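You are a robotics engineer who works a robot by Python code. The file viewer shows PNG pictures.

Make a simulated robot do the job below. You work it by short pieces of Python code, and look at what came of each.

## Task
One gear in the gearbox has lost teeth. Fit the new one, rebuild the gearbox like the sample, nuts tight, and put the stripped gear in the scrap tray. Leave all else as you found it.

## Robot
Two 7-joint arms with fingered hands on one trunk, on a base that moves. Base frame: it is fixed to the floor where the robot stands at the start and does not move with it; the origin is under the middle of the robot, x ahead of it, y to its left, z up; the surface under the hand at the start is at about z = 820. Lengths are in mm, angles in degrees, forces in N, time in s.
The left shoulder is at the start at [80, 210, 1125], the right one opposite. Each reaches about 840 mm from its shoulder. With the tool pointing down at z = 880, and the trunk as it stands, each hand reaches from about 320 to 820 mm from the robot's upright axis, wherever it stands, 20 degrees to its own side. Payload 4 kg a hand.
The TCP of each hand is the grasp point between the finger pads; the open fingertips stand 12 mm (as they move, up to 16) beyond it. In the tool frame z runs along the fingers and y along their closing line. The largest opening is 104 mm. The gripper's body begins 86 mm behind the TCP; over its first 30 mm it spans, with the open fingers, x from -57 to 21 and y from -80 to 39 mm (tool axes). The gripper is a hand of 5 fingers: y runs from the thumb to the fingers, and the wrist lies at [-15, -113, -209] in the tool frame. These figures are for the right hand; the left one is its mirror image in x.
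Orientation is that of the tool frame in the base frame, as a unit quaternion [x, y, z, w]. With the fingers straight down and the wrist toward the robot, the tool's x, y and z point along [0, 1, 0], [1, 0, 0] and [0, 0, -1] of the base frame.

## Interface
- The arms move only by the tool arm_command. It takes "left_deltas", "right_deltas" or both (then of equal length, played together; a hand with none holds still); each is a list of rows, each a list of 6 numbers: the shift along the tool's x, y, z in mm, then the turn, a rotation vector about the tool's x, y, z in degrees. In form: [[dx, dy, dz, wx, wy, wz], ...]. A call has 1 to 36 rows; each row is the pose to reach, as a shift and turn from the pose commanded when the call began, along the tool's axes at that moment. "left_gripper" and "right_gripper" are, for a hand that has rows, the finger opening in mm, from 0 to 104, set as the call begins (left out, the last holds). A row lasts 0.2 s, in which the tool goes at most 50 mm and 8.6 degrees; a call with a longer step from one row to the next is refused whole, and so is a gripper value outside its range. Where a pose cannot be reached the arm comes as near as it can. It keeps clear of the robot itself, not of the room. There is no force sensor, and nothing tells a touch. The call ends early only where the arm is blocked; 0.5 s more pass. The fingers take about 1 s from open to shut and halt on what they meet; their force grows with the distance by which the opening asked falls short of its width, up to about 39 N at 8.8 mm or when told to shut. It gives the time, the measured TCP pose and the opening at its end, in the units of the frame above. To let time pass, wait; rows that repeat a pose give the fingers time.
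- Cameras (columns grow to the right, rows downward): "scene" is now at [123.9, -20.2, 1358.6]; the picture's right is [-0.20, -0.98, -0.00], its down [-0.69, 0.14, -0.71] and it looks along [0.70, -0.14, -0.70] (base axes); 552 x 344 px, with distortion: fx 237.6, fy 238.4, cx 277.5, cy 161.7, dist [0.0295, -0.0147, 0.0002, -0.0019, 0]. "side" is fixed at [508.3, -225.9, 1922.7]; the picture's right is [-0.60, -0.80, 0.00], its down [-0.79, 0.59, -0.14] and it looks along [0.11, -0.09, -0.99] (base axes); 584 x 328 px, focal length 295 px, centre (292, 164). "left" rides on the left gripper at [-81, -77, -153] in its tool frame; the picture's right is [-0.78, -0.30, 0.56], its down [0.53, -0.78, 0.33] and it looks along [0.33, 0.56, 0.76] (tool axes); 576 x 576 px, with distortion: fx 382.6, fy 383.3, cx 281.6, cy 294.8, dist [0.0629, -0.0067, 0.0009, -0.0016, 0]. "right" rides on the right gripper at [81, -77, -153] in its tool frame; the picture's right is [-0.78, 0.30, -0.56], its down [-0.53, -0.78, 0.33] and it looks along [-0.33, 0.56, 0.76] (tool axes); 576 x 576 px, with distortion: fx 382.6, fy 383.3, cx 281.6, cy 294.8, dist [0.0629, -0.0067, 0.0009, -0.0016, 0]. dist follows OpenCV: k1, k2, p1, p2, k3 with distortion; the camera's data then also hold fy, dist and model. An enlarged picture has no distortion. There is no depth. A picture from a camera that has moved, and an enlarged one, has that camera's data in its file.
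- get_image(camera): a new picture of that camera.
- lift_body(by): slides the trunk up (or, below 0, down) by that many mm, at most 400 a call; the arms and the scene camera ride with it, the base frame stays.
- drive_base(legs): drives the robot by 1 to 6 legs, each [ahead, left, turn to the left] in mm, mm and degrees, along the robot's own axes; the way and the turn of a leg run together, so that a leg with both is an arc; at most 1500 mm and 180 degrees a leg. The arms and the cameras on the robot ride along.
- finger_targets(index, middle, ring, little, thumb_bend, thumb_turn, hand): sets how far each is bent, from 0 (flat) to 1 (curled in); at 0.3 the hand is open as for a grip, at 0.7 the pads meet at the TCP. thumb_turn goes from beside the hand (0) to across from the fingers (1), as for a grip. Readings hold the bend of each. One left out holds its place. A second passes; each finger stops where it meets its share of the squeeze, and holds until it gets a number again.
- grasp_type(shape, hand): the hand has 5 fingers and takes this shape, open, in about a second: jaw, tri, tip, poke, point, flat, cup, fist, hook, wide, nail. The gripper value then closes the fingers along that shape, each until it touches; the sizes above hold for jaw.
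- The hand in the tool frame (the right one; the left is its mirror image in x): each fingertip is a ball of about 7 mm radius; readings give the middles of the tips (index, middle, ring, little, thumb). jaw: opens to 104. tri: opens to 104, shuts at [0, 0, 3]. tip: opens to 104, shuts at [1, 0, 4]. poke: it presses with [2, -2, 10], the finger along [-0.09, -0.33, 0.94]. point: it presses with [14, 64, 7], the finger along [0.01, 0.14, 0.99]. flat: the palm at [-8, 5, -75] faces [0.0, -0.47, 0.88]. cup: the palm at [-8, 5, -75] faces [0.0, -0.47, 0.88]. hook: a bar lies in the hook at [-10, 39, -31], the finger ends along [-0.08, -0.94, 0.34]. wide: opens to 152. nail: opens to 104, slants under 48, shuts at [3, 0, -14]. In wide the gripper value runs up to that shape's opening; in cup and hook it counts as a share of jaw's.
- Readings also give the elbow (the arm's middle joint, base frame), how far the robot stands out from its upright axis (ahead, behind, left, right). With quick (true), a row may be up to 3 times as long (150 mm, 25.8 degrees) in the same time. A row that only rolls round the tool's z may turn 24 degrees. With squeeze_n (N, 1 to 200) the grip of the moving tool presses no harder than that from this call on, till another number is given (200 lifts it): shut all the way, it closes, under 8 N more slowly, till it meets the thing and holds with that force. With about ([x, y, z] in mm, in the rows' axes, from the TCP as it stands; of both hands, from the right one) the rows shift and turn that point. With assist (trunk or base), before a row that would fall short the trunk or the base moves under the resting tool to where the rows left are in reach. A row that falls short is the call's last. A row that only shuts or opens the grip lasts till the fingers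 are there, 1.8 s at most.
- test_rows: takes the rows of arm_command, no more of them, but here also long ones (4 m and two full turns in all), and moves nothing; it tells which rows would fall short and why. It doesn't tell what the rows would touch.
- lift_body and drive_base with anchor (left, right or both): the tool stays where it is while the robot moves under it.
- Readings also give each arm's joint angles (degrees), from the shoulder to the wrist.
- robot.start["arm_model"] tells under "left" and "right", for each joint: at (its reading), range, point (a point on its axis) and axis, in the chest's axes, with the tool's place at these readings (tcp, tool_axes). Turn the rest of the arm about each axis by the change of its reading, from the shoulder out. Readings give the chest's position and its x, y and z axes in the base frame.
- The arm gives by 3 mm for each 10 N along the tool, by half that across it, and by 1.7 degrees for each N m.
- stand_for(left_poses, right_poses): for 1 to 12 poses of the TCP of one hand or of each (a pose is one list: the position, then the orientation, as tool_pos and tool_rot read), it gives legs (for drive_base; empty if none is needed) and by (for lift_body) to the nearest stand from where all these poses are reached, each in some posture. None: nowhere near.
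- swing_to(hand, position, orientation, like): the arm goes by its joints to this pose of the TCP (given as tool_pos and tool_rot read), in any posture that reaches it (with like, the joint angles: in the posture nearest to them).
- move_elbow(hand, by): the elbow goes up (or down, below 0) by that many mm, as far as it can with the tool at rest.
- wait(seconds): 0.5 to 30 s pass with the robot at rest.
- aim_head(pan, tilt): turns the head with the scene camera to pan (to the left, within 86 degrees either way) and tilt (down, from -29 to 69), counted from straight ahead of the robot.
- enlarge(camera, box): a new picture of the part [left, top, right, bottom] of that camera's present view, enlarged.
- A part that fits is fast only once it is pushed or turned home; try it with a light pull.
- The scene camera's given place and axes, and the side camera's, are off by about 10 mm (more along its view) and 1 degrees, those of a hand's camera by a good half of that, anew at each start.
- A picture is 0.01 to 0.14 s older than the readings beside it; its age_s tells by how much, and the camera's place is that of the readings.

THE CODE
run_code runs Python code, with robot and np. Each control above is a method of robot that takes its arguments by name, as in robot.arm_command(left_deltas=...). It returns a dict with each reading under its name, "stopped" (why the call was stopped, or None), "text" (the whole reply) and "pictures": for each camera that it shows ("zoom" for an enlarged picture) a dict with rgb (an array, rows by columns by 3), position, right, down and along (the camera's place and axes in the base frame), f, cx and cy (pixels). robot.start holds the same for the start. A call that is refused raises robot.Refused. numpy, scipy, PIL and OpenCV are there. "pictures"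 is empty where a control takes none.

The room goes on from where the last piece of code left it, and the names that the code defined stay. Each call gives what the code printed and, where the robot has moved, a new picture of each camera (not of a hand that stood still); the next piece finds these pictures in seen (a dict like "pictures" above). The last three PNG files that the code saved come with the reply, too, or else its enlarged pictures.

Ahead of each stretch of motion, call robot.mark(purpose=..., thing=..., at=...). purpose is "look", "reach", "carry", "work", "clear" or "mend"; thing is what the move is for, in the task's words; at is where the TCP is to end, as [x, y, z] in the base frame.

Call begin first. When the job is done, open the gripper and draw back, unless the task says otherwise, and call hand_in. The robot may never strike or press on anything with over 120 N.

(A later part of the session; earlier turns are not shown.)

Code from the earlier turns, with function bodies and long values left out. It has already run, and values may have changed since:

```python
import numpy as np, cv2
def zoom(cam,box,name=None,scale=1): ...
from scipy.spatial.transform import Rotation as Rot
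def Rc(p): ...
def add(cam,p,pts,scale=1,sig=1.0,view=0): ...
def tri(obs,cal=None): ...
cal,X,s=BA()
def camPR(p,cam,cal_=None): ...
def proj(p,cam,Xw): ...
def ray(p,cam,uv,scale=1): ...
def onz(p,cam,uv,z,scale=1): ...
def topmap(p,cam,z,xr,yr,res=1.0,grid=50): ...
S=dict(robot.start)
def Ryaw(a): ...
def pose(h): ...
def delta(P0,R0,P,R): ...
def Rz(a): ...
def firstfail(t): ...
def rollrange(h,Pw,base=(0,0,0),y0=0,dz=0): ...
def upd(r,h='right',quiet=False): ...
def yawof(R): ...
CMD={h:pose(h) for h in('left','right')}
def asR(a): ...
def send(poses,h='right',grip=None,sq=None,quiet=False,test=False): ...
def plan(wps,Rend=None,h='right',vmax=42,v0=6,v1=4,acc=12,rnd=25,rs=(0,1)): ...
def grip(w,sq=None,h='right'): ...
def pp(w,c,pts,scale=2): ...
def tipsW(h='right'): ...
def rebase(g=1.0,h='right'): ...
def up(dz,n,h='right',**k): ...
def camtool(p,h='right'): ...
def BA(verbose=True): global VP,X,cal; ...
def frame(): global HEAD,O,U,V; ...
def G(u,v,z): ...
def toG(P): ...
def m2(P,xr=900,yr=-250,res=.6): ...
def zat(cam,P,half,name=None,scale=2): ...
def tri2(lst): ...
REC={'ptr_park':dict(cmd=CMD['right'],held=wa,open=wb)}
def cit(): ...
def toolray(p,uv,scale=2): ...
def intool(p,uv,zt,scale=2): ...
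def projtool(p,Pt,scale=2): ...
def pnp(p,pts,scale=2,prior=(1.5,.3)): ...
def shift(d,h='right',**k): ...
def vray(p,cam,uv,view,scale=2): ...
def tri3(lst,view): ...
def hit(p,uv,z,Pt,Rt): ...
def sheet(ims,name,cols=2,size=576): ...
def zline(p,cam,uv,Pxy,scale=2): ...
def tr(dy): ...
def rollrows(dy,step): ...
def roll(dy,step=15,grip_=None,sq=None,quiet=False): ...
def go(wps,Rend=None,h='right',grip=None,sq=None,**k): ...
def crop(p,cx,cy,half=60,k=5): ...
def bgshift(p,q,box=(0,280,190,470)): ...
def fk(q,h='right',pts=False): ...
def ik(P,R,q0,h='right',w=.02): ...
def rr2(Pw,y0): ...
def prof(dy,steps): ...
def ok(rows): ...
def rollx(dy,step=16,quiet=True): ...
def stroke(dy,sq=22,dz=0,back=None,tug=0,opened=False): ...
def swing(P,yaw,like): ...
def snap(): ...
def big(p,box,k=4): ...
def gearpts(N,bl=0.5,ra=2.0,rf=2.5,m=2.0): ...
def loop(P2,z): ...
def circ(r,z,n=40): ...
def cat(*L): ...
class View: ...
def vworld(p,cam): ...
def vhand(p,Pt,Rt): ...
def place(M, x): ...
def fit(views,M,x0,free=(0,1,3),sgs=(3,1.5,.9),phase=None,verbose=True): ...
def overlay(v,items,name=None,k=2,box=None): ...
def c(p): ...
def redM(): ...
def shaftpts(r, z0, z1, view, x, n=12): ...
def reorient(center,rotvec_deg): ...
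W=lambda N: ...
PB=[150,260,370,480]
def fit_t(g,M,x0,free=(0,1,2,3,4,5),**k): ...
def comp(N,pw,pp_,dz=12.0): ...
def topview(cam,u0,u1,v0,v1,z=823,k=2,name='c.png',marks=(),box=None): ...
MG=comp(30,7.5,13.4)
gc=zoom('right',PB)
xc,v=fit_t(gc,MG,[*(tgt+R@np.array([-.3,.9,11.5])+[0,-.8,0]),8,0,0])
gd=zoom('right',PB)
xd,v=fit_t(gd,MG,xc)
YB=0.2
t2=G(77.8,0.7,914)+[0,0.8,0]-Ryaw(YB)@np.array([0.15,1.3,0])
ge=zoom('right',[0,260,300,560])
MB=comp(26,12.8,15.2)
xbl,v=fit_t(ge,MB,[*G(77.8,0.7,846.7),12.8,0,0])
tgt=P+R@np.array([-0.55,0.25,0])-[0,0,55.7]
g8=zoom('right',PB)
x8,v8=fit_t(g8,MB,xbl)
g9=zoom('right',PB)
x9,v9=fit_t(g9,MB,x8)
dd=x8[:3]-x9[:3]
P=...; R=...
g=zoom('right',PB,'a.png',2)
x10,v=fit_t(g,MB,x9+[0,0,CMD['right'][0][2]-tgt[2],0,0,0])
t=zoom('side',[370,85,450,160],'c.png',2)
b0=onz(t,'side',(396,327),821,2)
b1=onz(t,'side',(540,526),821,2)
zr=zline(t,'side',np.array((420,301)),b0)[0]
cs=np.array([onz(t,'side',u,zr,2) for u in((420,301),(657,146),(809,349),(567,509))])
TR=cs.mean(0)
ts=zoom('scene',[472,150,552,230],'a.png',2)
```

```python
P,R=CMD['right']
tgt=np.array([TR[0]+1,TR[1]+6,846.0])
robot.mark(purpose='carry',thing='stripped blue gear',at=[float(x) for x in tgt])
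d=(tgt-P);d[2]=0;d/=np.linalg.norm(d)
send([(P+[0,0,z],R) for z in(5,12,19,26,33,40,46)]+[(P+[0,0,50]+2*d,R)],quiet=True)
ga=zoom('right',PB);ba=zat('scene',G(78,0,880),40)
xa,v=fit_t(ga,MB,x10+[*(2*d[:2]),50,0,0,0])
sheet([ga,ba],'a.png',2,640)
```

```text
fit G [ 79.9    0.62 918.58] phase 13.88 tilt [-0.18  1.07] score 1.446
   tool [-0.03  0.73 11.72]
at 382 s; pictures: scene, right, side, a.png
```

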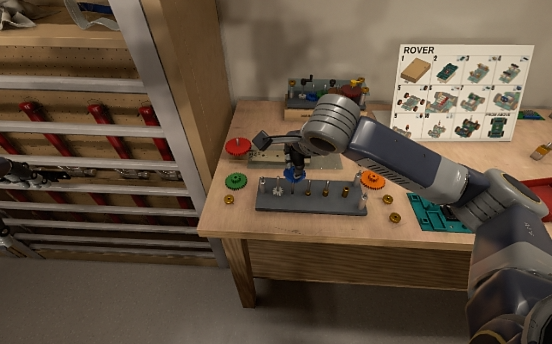

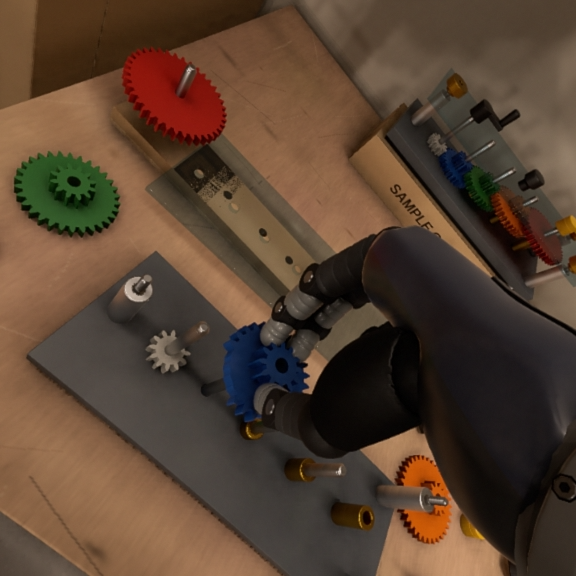

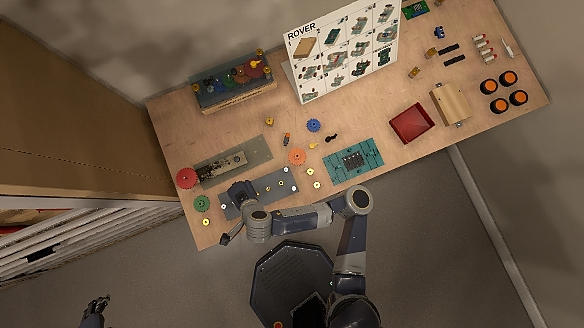

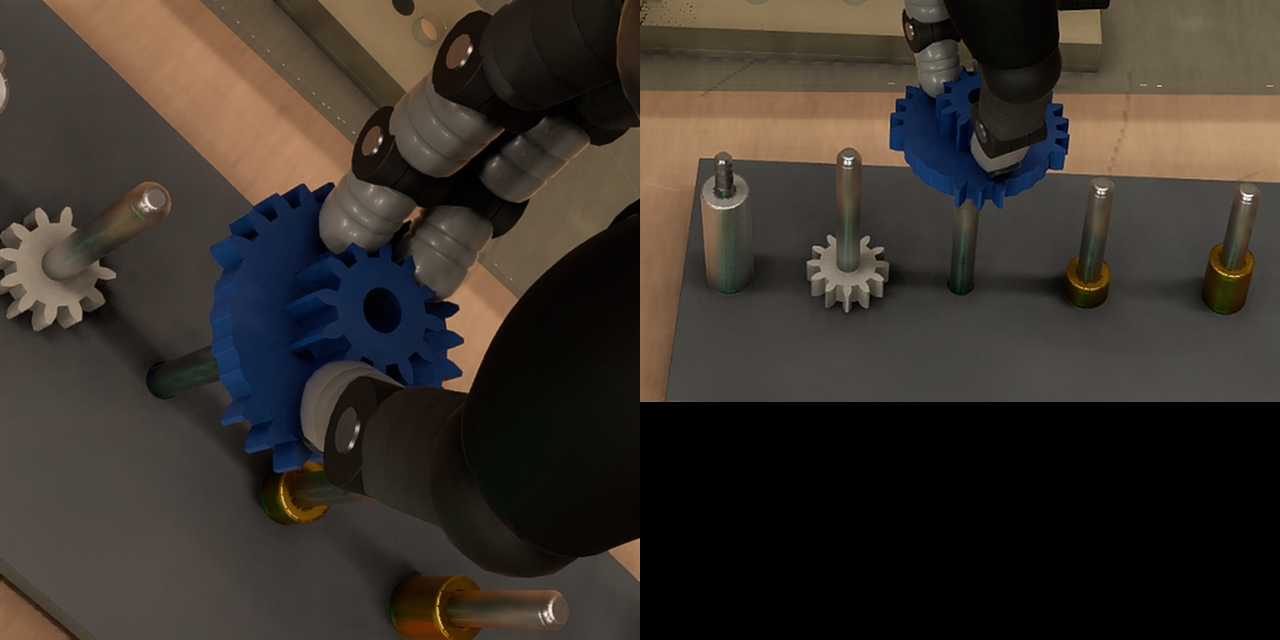

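```python
P,R=CMD['right']
go([P+25*d+[0,0,5],[tgt[0],tgt[1],925],tgt+[0,0,14],tgt],-50,v0=8,v1=3,acc=10,rnd=45,vmax=46,rs=(.05,.88))
print(S['right_elbow'],S['right_joint angles'],S['chest position'])
ga=zoom('right',[100,200,420,520],'a.png',2)
REC['bare']=zoom('scene',[255,165,375,240],'b.png',2)
REC['bare1']=zoom('scene',[258,170,318,208]);REC['bare2']=zoom('scene',[305,172,365,210])
REC['ng_scene']=zat('scene',G(419,163,830),20,'c.png')
```

```text
t=387.2 stop: None P [ 483.3 -767.2  845.5] yaw -50.2 err [ 0.23 -0.96 -0.5 ] [-0.19  0.18 -0.23] w 17.4
[205.5, -460.2, 1018.5] [84.6, 72.6, -57.6, 39.0, 55.4, -58.2, -2.7] [119.0, 29.4, 1117.6]
at 387 s; pictures: scene, right, side, a.png, b.png, c.png
```

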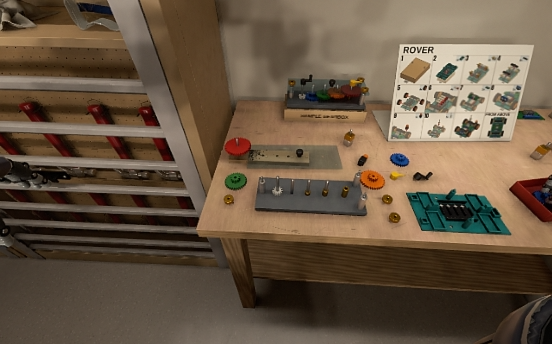

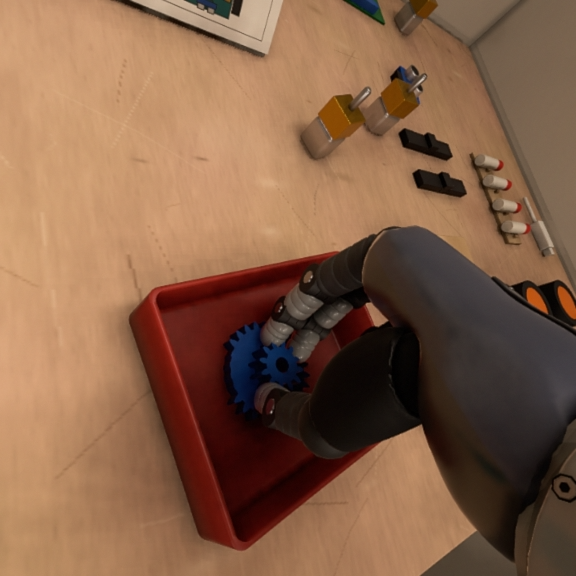

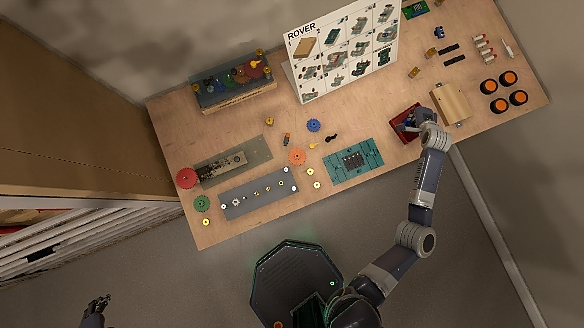

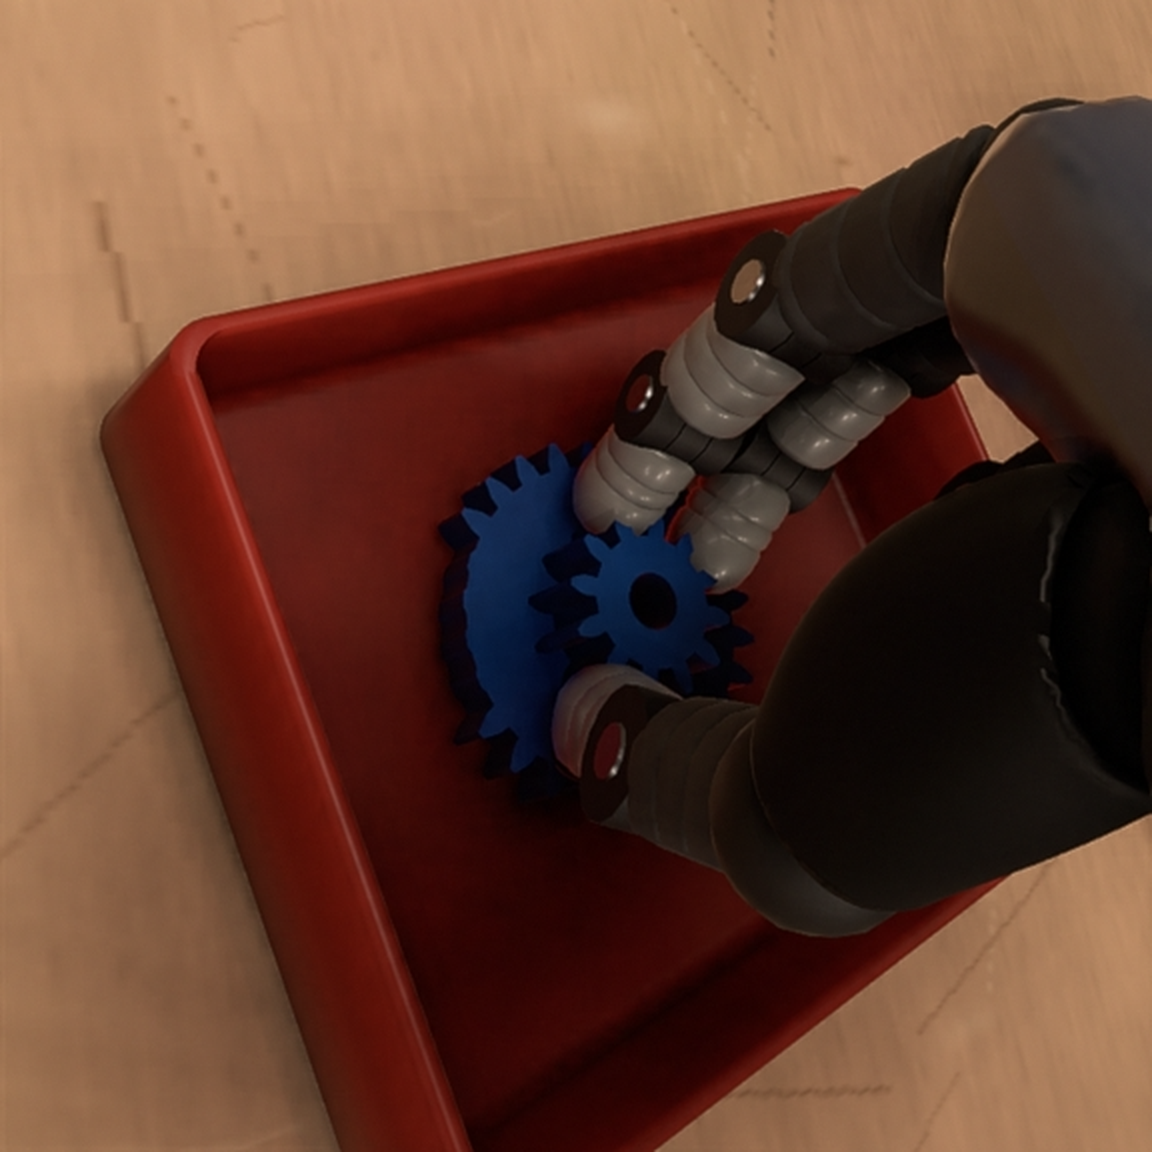

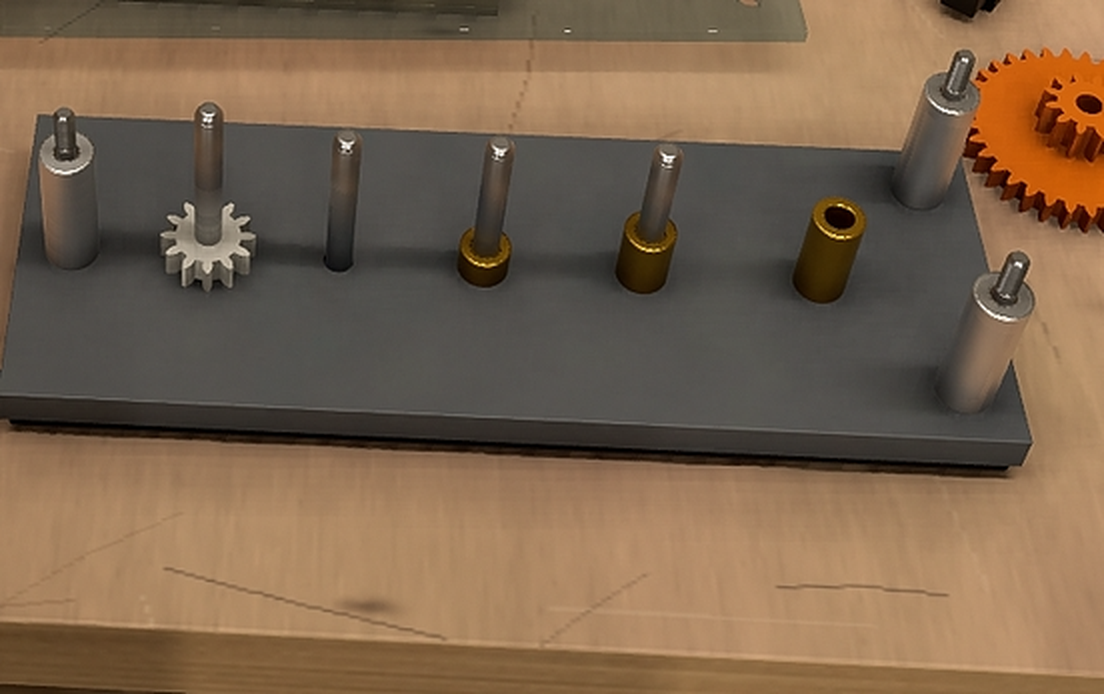

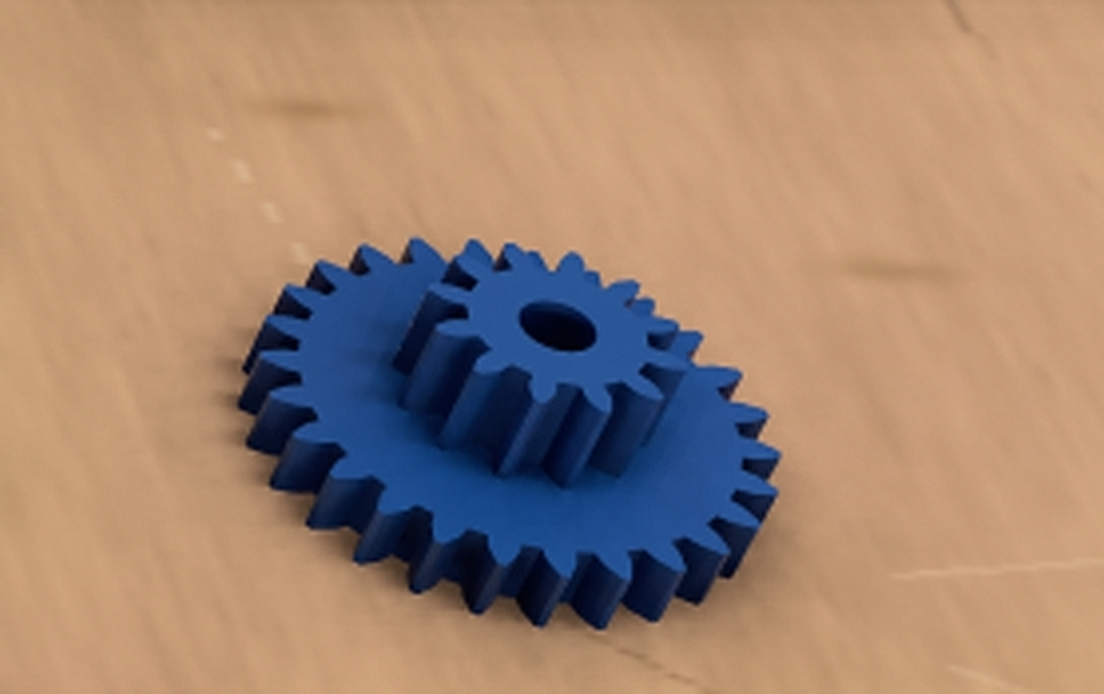

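```python
vn=vworld(REC['ng_scene'],'scene')
w_=fit([vn],W(26),[*G(419,163,828.7),0,0,0],free=(0,1,3),phase=360/26,verbose=False)
best=None
for du in(-6,-3,0,3):
  for dv in(-3,0,3):
    x=fit([vn],W(26),[*G(419+du,163+dv,828.7),0,0,0],free=(0,1,3),phase=360/26,verbose=False);s_=vn.score(*place(W(26),x),1)
    if best is None or s_>best[0]:best=(s_,x)
w_=best[1];print(best[0],toG(w_[:3]),w_)
p_=fit([vn],W(12),[*w_[:2],840.7,0,0,0],free=(0,1,3),phase=30)
overlay(vn,[place(W(26),w_)[0],place(W(12),p_)[0]],'a.png')
v1=vworld(REC['bare1'],'scene')
ip=fit([v1],W(12),[*G(39.9,0,849.3),0,0,0],free=(0,1,3),phase=30)
items=[place(W(12),ip)[0]]+[circ(2.4,0)[0]+G(u,0,z) for u,z in((39.9,903),(77.8,894.5),(119.5,894.5),(165.5,894.5))]+[circ(1.8,0)[0]+X[k] for k in('stL','stF','stN')]+[circ(4.1,0)[0]+G(77.8,0,839)]+[circ(r,0)[0]+G(u,0,z) for u,z in((119.5,849),(165.5,859),(215.7,869)) for r in(7.3,)]+[circ(4.2,0)[0]+G(215.7,0,869)]
a=overlay(v1,items,'b.png');v2=vworld(REC['bare2'],'scene');overlay(v2,items,'c.png')
```

```text
2.422766339448776 [414.75 160.69 828.7 ] [ 700.48 -474.13  828.7     6.69    0.      0.  ]
fit G [414.79 160.73 840.7 ] phase 20.55 tilt [0. 0.] score 2.335
fit G [ 39.71  -0.6  849.3 ] phase 17.70 tilt [0. 0.] score 2.582
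at 387 s; pictures: a.png, b.png, c.png
```

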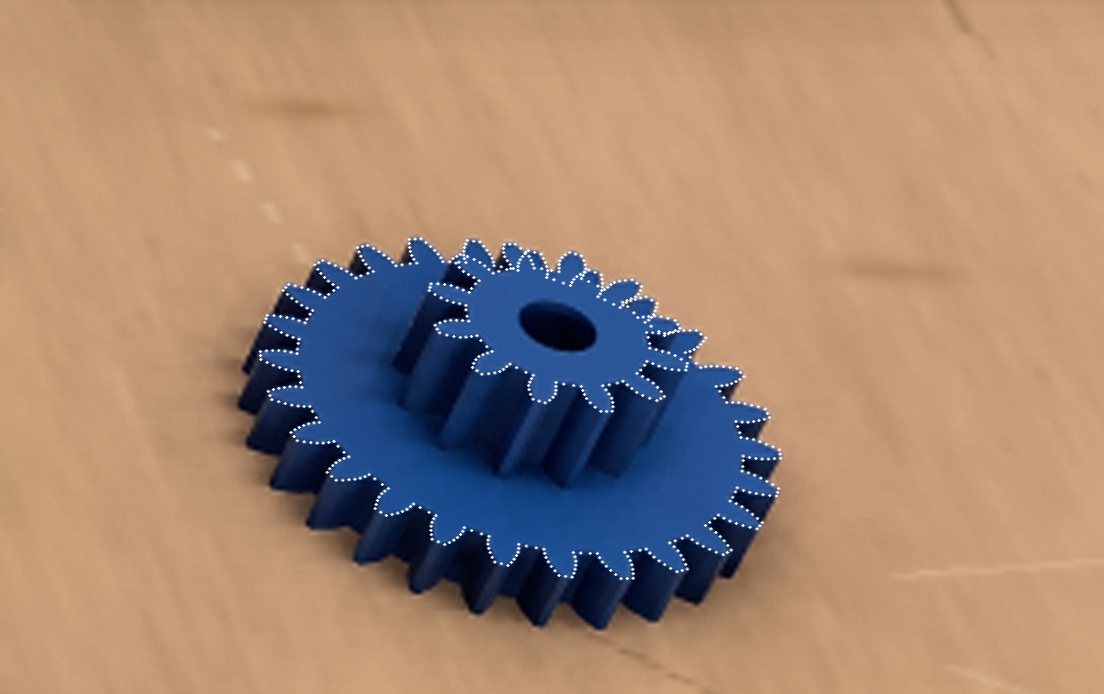

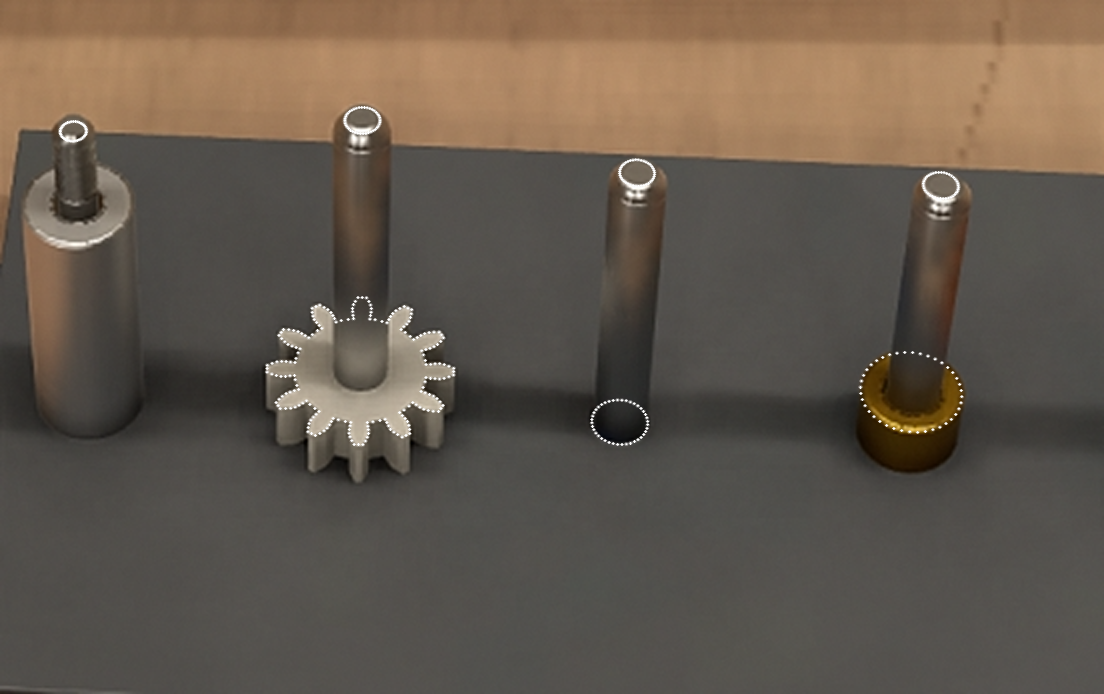

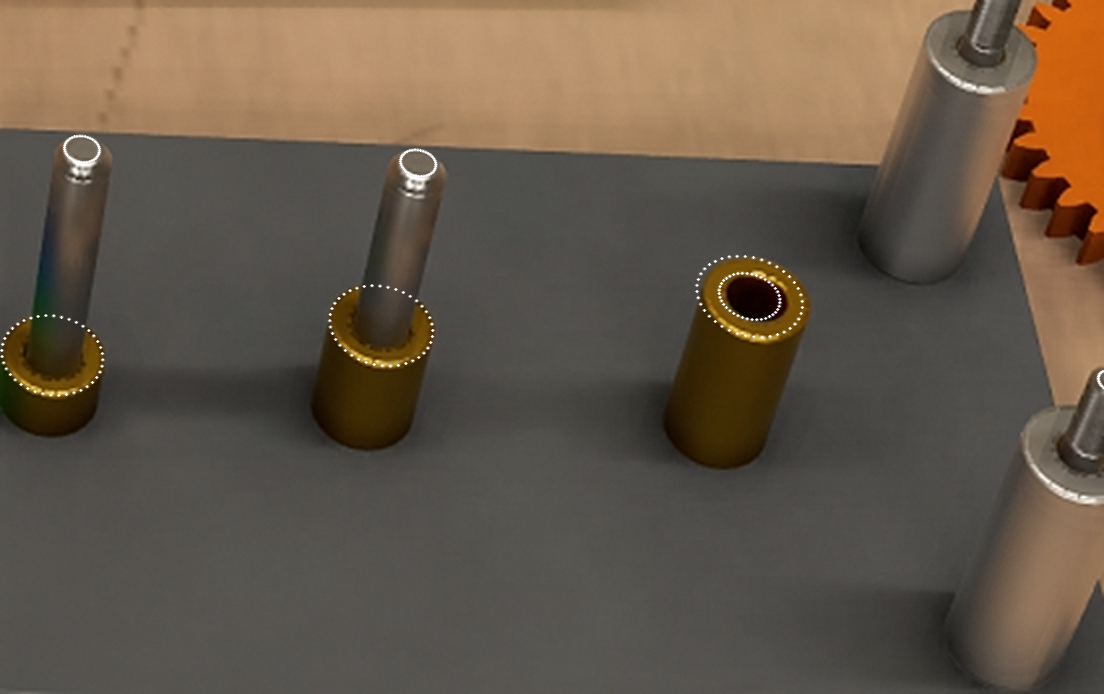

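```python
shift([0,0,-1.5],quiet=True)
P,R=CMD['right']
robot.mark(purpose='clear',thing='stripped blue gear',at=[float(x) for x in P+[0,0,50]])
send([CMD['right']],grip=42,quiet=True)
gd=zoom('right',[100,200,420,520])
YN=-24.45
t2=np.array([*w_[:2],872.])+[0,0.8,0]-Ryaw(YN)@np.array([0.1,1.2,0])
robot.mark(purpose='reach',thing='new blue gear',at=[float(x) for x in t2-[0,0,32]])
go([[P[0],P[1],900],[t2[0],t2[1],900],t2],YN,v0=6,acc=10,rnd=28,rs=(.12,.9),vmax=44)
print(S['right_elbow'],S['right_joint angles'],S['chest position'])
ge=zoom('right',PB)
MN=comp(26,0,0)
xn,v=fit_t(ge,MN,[*w_[:3],20.55,0,0])
overlay(v,[place(MN,xn)[0]],'a.png')
sheet([gd,zoom('side',[370,85,450,160])],'b.png')
```

```text
t=393.0 stop: None P [ 702.  -475.6  872.7] yaw -24.7 err [ 2.65 -2.68  0.7 ] [-0.  -0.  -0.2] w 40.7
[300.4, -443.2, 1008.4] [64.7, 70.6, -67.1, 68.4, 49.4, -68.0, 22.3] [119.0, 30.1, 1114.8]
fit G [415.56 160.45 828.92] phase 20.75 tilt [ 0.28 -0.05] score 2.016
   tool [-0.74  1.11 43.08]
at 393 s; pictures: scene, right, side, a.png, b.png
```

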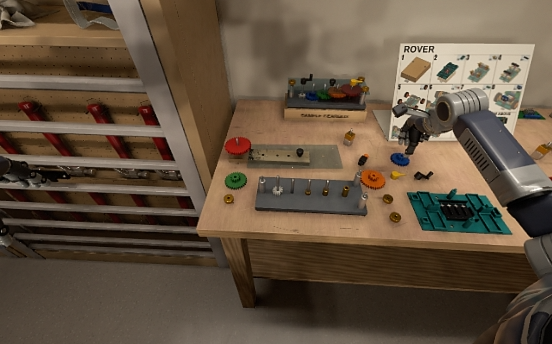

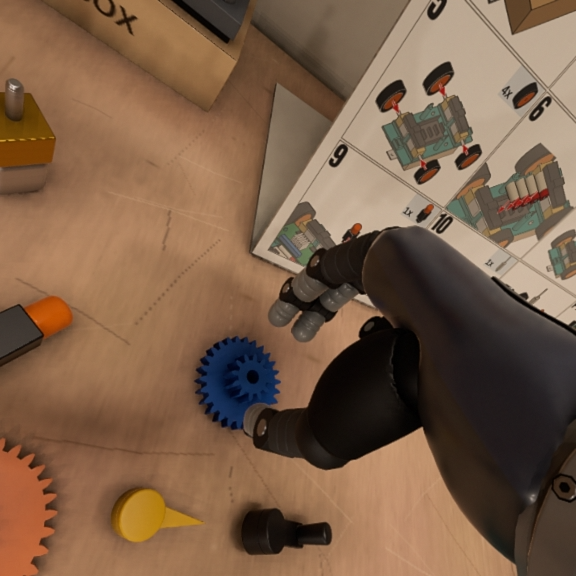

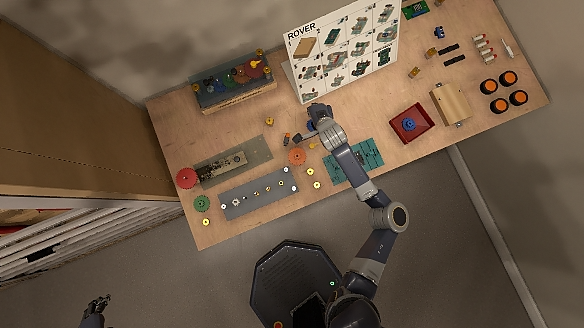

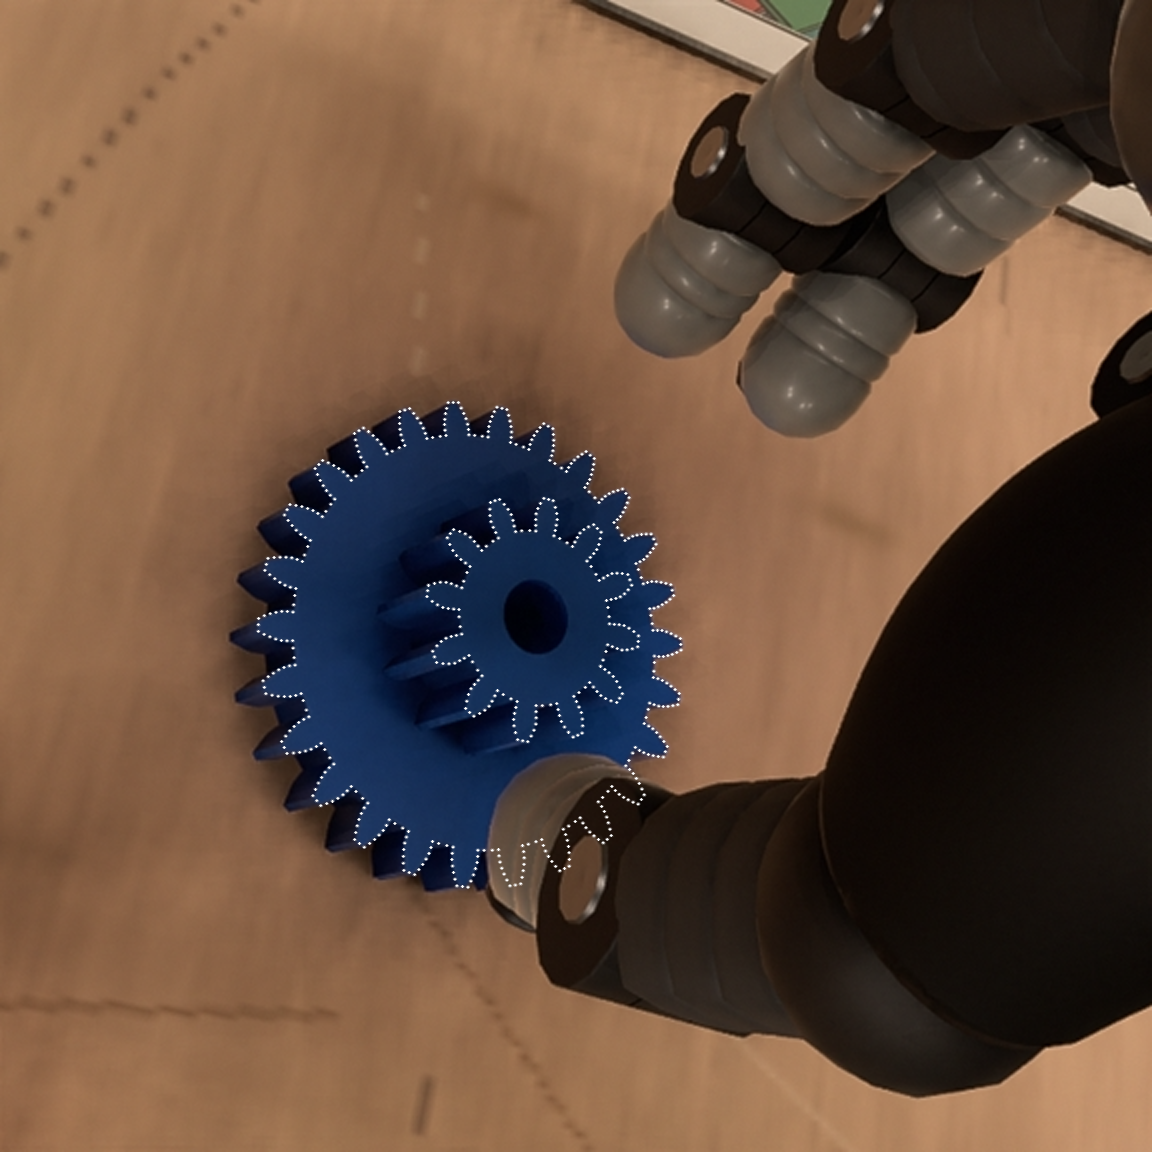

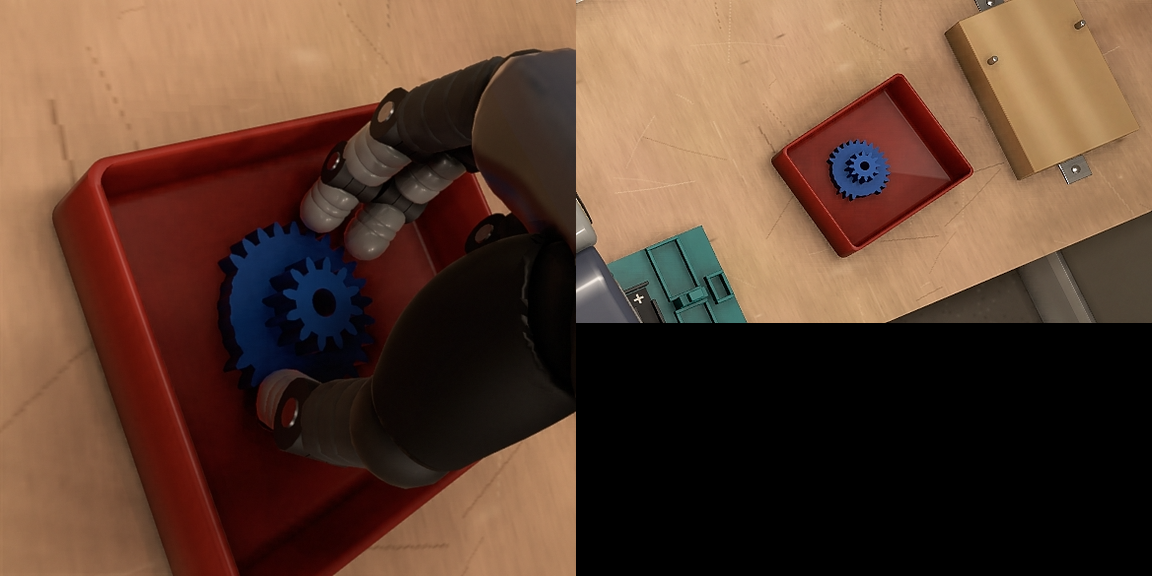

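```python
REC['crank_v']=dict(cmd=CMD['right'],h=zoom('right',[225,466,335,576]),p=zoom('right',[100,460,210,570]),s=zoom('scene',[385,160,445,198]),d=zoom('side',[300,128,348,155]))
P,R=CMD['right']
tgt=P+R@np.array([-0.7,0.0,0])-[0,0,31.5]
robot.mark(purpose='reach',thing='new blue gear',at=[float(x) for x in tgt])
go([tgt],None,v0=6,v1=3,acc=7)
g8=zoom('right',PB);x8,v8=fit_t(g8,MN,xn)
grip(10,15)
g9=zoom('right',PB);x9,v9=fit_t(g9,MN,x8)
def rel(x):
    """pose of a fitted part in the tool frame"""
    Pt,Rt=CMD['right'];Rp=Rot.from_rotvec(np.radians([x[4],x[5],0])).as_matrix()@Rz(x[3])
    return (x[:3]-Pt-[0,-.8,0])@Rt,Rt.T@Rp
def absx(r,pose_=None):
    Pt,Rt=pose_ or CMD['right'];Rp=Rt@r[1];ax=Rp[:,2]
    tilt=np.degrees([-ax[1],ax[0]]);Rq=Rot.from_rotvec(np.radians([*tilt,0])).as_matrix().T@Rp
    return np.r_[Pt+[0,-.8,0]+Rt@r[0],np.degrees(np.arctan2(Rq[1,0],Rq[0,0])),tilt]
def handfor(r,pos,phase):
    Rt=Rz(phase)@r[1].T;return np.array(pos)-[0,-.8,0]-Rt@r[0],Rt
r9=rel(x9)
def meshphase(c1,N1,ph1,c2,N2):
    """tooth phase of gear 2 that meshes with gear 1"""
    d=np.array(c2[:2])-np.array(c1[:2]);a=np.degrees(np.arctan2(d[1],d[0]));p1=360/N1;p2=360/N2
    off=(ph1-a+p1/2)%p1-p1/2
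    return (a+180-off*N1/N2+p2/2)%p2
ph=meshphase(G(39.8,-0.3,0),12,17.7,G(77.8,0,0),26);print('wanted',ph)
phN=ph+round((40.3-ph)/(360/26))*360/26;print(phN)
Ph,Rh=handfor(r9,G(77.8,0,894.5+8+9),phN);print(Ph,yawof(Rh))
P,R=CMD['right']
robot.mark(purpose='carry',thing='new blue gear',at=[float(x) for x in Ph-[0,0,64]])
go([[P[0],P[1],900],[*(G(330,121,0)[:2]),934],[*(G(130,25,0)[:2]),934],[Ph[0],Ph[1],931],Ph],Rh,v0=5,acc=9,rnd=25,rs=(.15,.85),vmax=40)
ge=zoom('right',PB);xe,v=fit_t(ge,MN,absx(r9))
overlay(v,[place(MN,xe)[0]],'a.png')
b=zat('scene',G(70,0,885),30,'b.png')
gw=zoom('right',[0,200,300,500],'c.png',2)
```

```text
t=394.2 stop: None P [ 699.7 -474.1  840.8] yaw -24.7 err [ 0.64 -0.54  0.3 ] [-0.  -0.  -0.2] w 40.7
fit G [415.73 160.69 828.66] phase 20.74 tilt [ 0.21 -0.13] score 1.802
   tool [-0.16  1.37 11.84]
t=395.5 stop: None P [ 699.8 -474.   840.9] yaw -24.7 err [ 0.74 -0.44  0.4 ] [-0.  -0.  -0.2] w 20.8
 tips [9.3, 17.0, 4.4] [-9.1, 17.1, 3.1] [-0.1, -17.2, 1.5]
fit G [415.56 161.91 829.32] phase 20.48 tilt [-0.83  0.66] score 1.511
   tool [ 0.22  2.55 11.18]
wanted 13.200684349398593
40.892992041706286
[ 625.07 -107.43  922.66] -4.035903433435944
t=399.5 stop: None P [ 627.6 -108.9  923.3] yaw -4.0 err [ 2.53 -1.47  0.64] [-0.05  0.13  0.06] w 19.5
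fit G [ 77.97  -0.2  911.38] phase 39.82 tilt [-0.47  0.62] score 1.544
   tool [ 0.08  2.32 11.3 ]
at 400 s; pictures: scene, right, side, a.png, b.png, c.png
```

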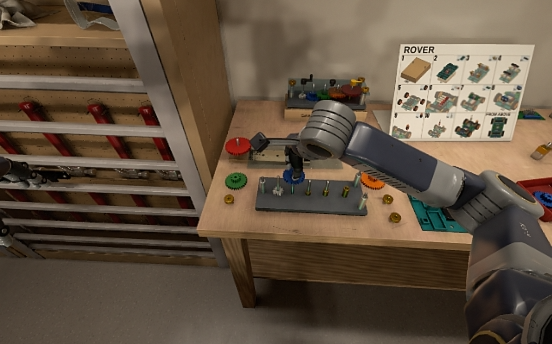

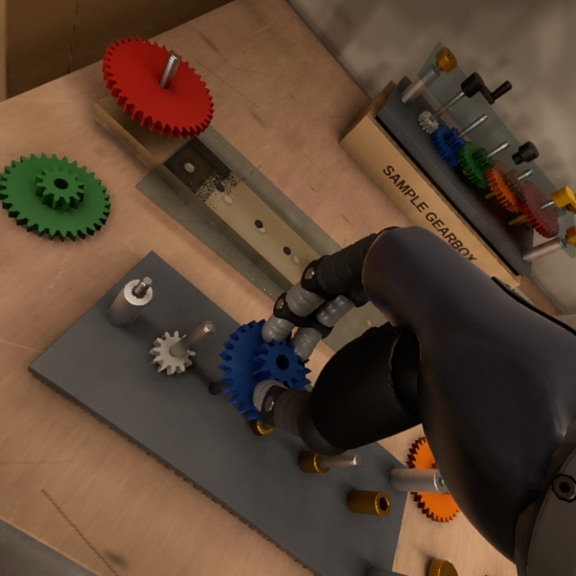

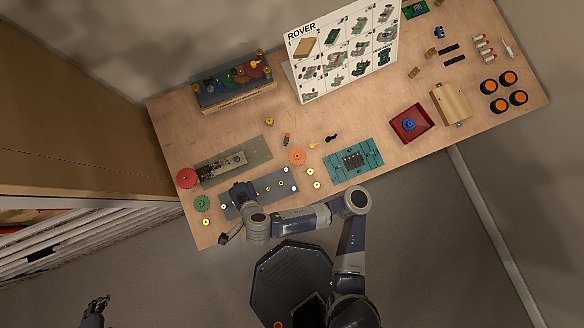

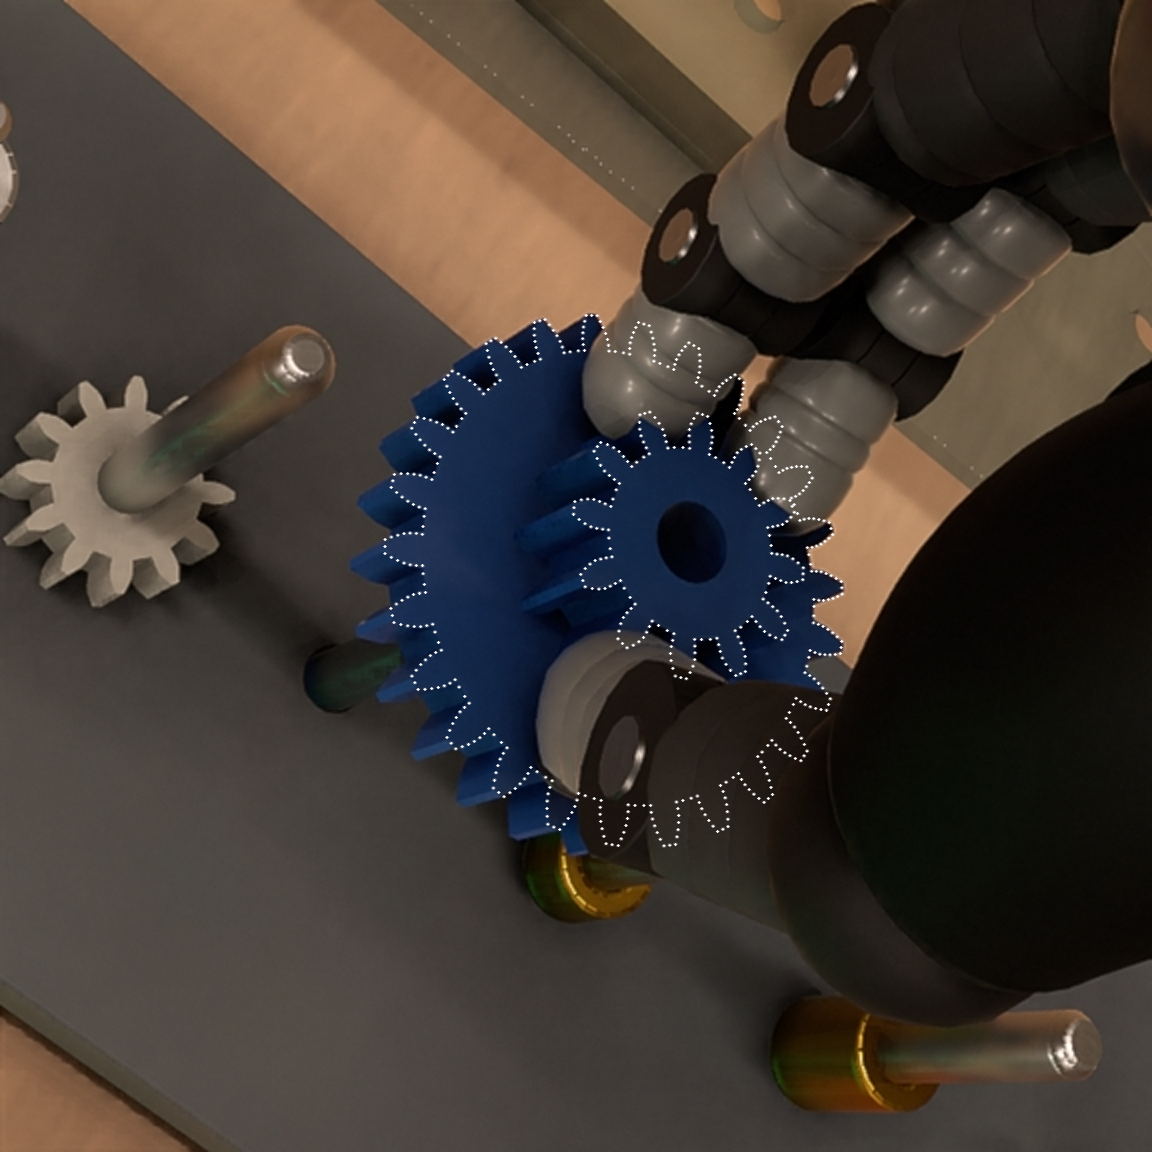

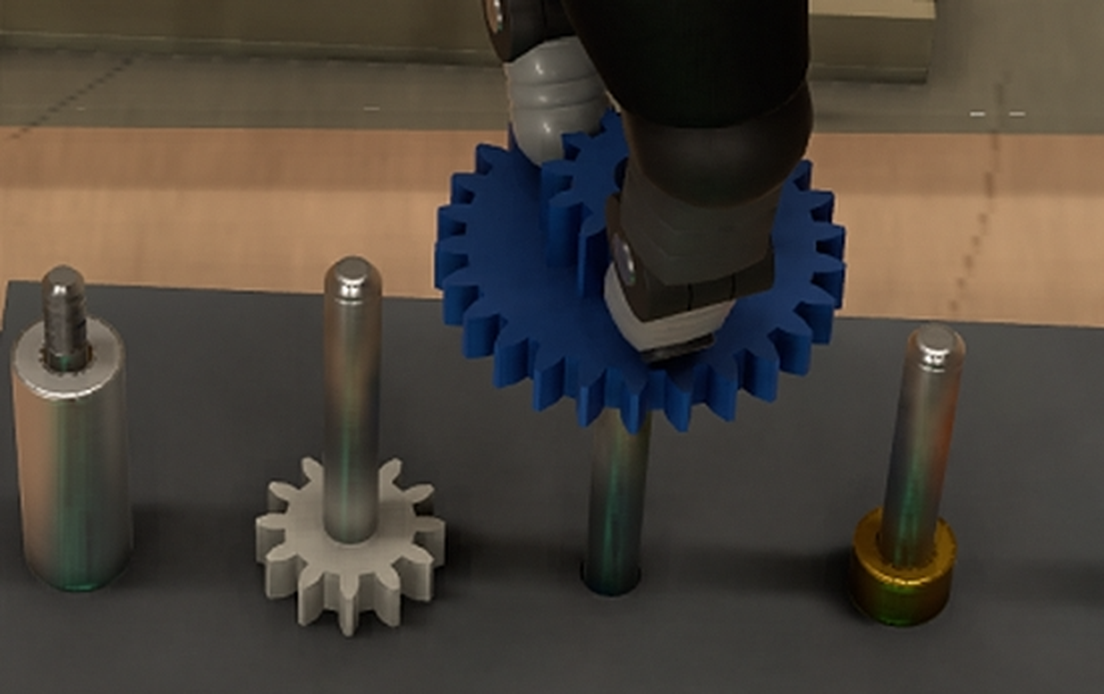

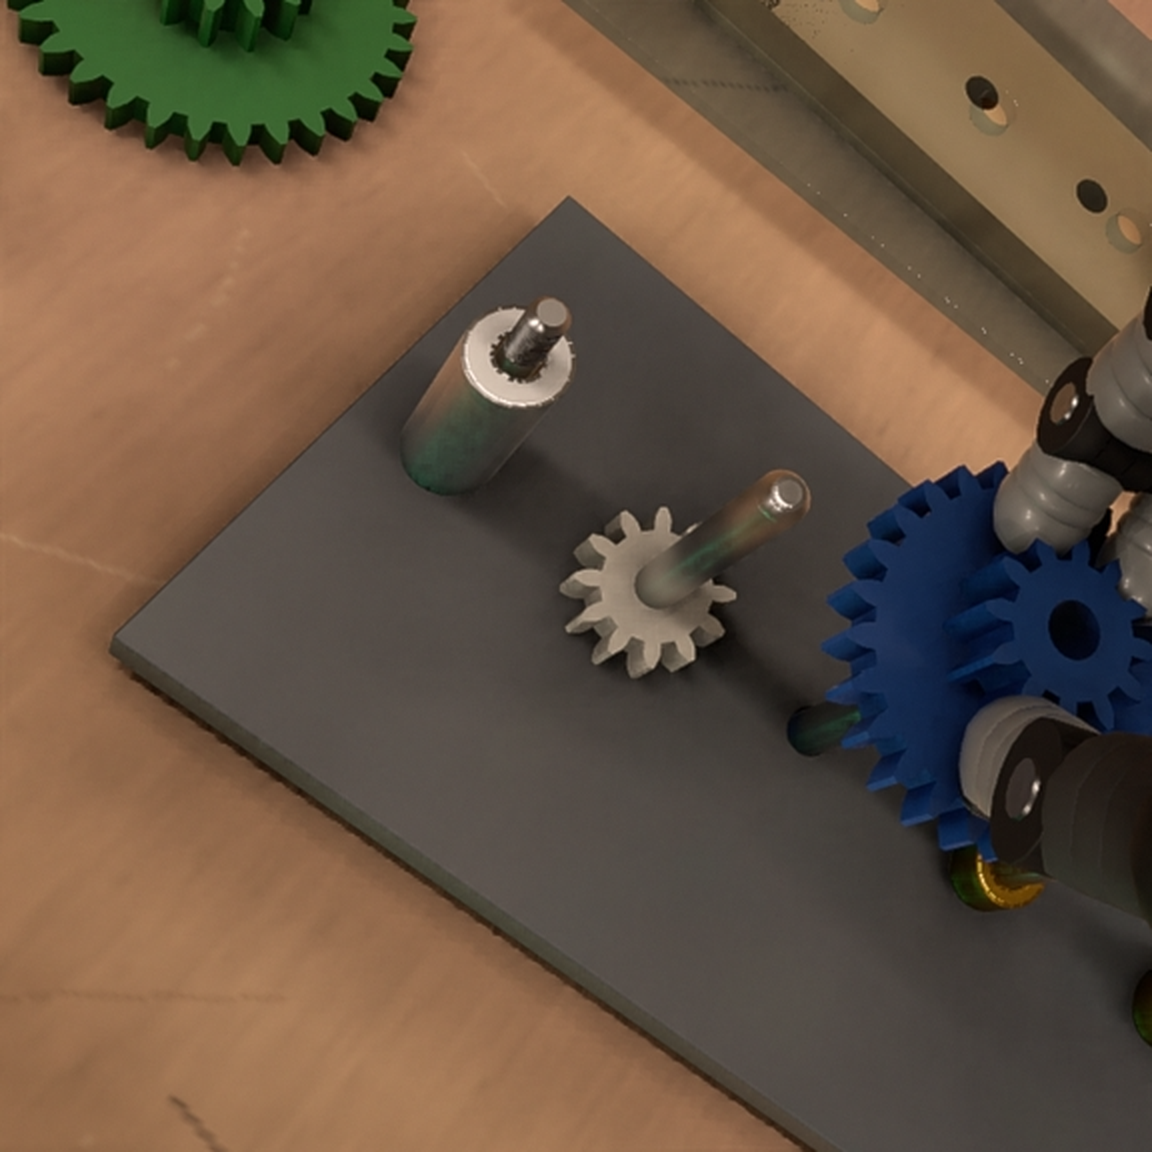

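```python
def tipfit(v,P0,r=2.3,free=(0,1)):
    return fit([v],circ(r,0,24),[*P0,0,0,0],free=free,sgs=(1.5,.9),verbose=False)[:3]
TOP={}
for k,u,z,vv in(('I',39.9,903,v1),('B',77.8,894.5,v1),('G',119.5,894.5,v1),('O',165.5,894.5,v2)):
    TOP[k]=tipfit(vv,G(u,0,z));print(k,toG(TOP[k]))
print('stL',toG(tipfit(v1,X['stL'],1.8)),toG(X['stL']))
print([k for k in X])
Pt,Rt=pnp(ge,{tuple(TOP['I']):(307,354),tuple(TOP['O']):(1083,1048)})
pts={'stL':(551,315),tuple(TOP['I']):(789,491),'cFL':(115,636)}
if 'cBL' in X: pts['cBL']=(568,196)
Pt2,Rt2=pnp(gw,pts)
re_=rel(xe)
for P_,R_ in((Pt,Rt),(Pt2,Rt2)):
    print('gear',toG(P_+R_@re_[0]),'bore bottom',toG(P_+R_@(re_[0]-8*re_[1][:,2])))
vs=vworld(b,'scene')
for dz in(0,.5,1):
    x=xe.copy();x[2]+=dz;fit([vs],W(26),x,free=(0,1,3))
for k in 'IG': print(k,toG(tipfit(vs,TOP[k])))
ip=fit([vs],W(12),ip,free=(0,1,3))
```

```text
I [ 39.52  -0.02 903.  ]
B [ 77.47  -0.12 894.5 ]
G [119.51   0.1  894.5 ]
O [165.16   0.07 894.5 ]
stL [ -0.23   0.23 898.3 ] [  0.    0.  898.3]
['Scrank', 'Sknob', 'SnutF', 'SnutL', 'SnutN', 'Sptr', 'SsB', 'SsG', 'SsO', 'bNR', 'cFL', 'cFR', 'crank', 'h1', 'h2', 'h3', 'h4', 'h5', 'handle', 'knob', 'mot', 'nutF', 'nutL', 'nutN', 'ptr', 'rkB', 'rkF', 'rkT', 'sB', 'sG', 'sO', 'sR', 'stF', 'stN', 'stL', 'sI']
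pnp TCP [ 625.72 -108.82  922.51] rot [-0.1   0.04  0.18] resid px 0.8220684321622684 vs CMD [ 0.65 -1.39 -0.15]
pnp TCP [ 596.44 -103.16  935.45] rot [  3.24 -28.19 -20.81] resid px 312.5462404811256 vs CMD [-28.63   4.27  12.79]
gear [ 78.41   0.55 911.22] bore bottom [ 78.52   0.46 903.22]
gear [ 80.09 -24.13 926.58] bore bottom [ 79.48 -20.51 919.48]
fit G [ 78.47   0.74 911.38] phase 39.88 tilt [-0.47  0.62] score 1.746
fit G [ 78.43   0.28 911.88] phase 39.89 tilt [-0.47  0.62] score 1.749
fit G [ 78.41  -0.18 912.38] phase 39.89 tilt [-0.47  0.62] score 1.749
I [ 39.91   0.75 903.  ]
G [119.44   0.04 894.5 ]
fit G [ 39.68  -0.6  849.3 ] phase 17.77 tilt [0. 0.] score 2.418
at 400 s; pictures: none, as the robot has not moved
```

```python
err=-0.9*U-0.5*V
c0=xe[:3]+err
Ph,Rh=handfor(re_,c0,40.9)
send([(Ph-[0,0,d],Rh) for d in(3,7,10,13,16)])
ge=zoom('right',PB);xe2,v=fit_t(ge,MN,absx(re_))
overlay(v,[place(MN,xe2)[0]],'a.png')
b=zat('scene',G(70,0,885),30,'b.png')
vs=vworld(b,'scene');fit([vs],W(26),xe2,free=(0,1,3))
```

```text
t=400.8 stop: None P [ 626.1 -108.6  907.6] yaw -3.0 err [ 1.41 -2.03  0.97] [-0.06  0.23 -0.04] w 19.5
fit G [ 77.12  -0.75 895.56] phase 41.57 tilt [ 0.04 -0.07] score 1.518
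   tool [ 0.05  2.27 11.11]
fit G [ 77.82   0.35 895.56] phase 41.56 tilt [ 0.04 -0.07] score 1.676
at 401 s; pictures: scene, right, side, a.png, b.png
```

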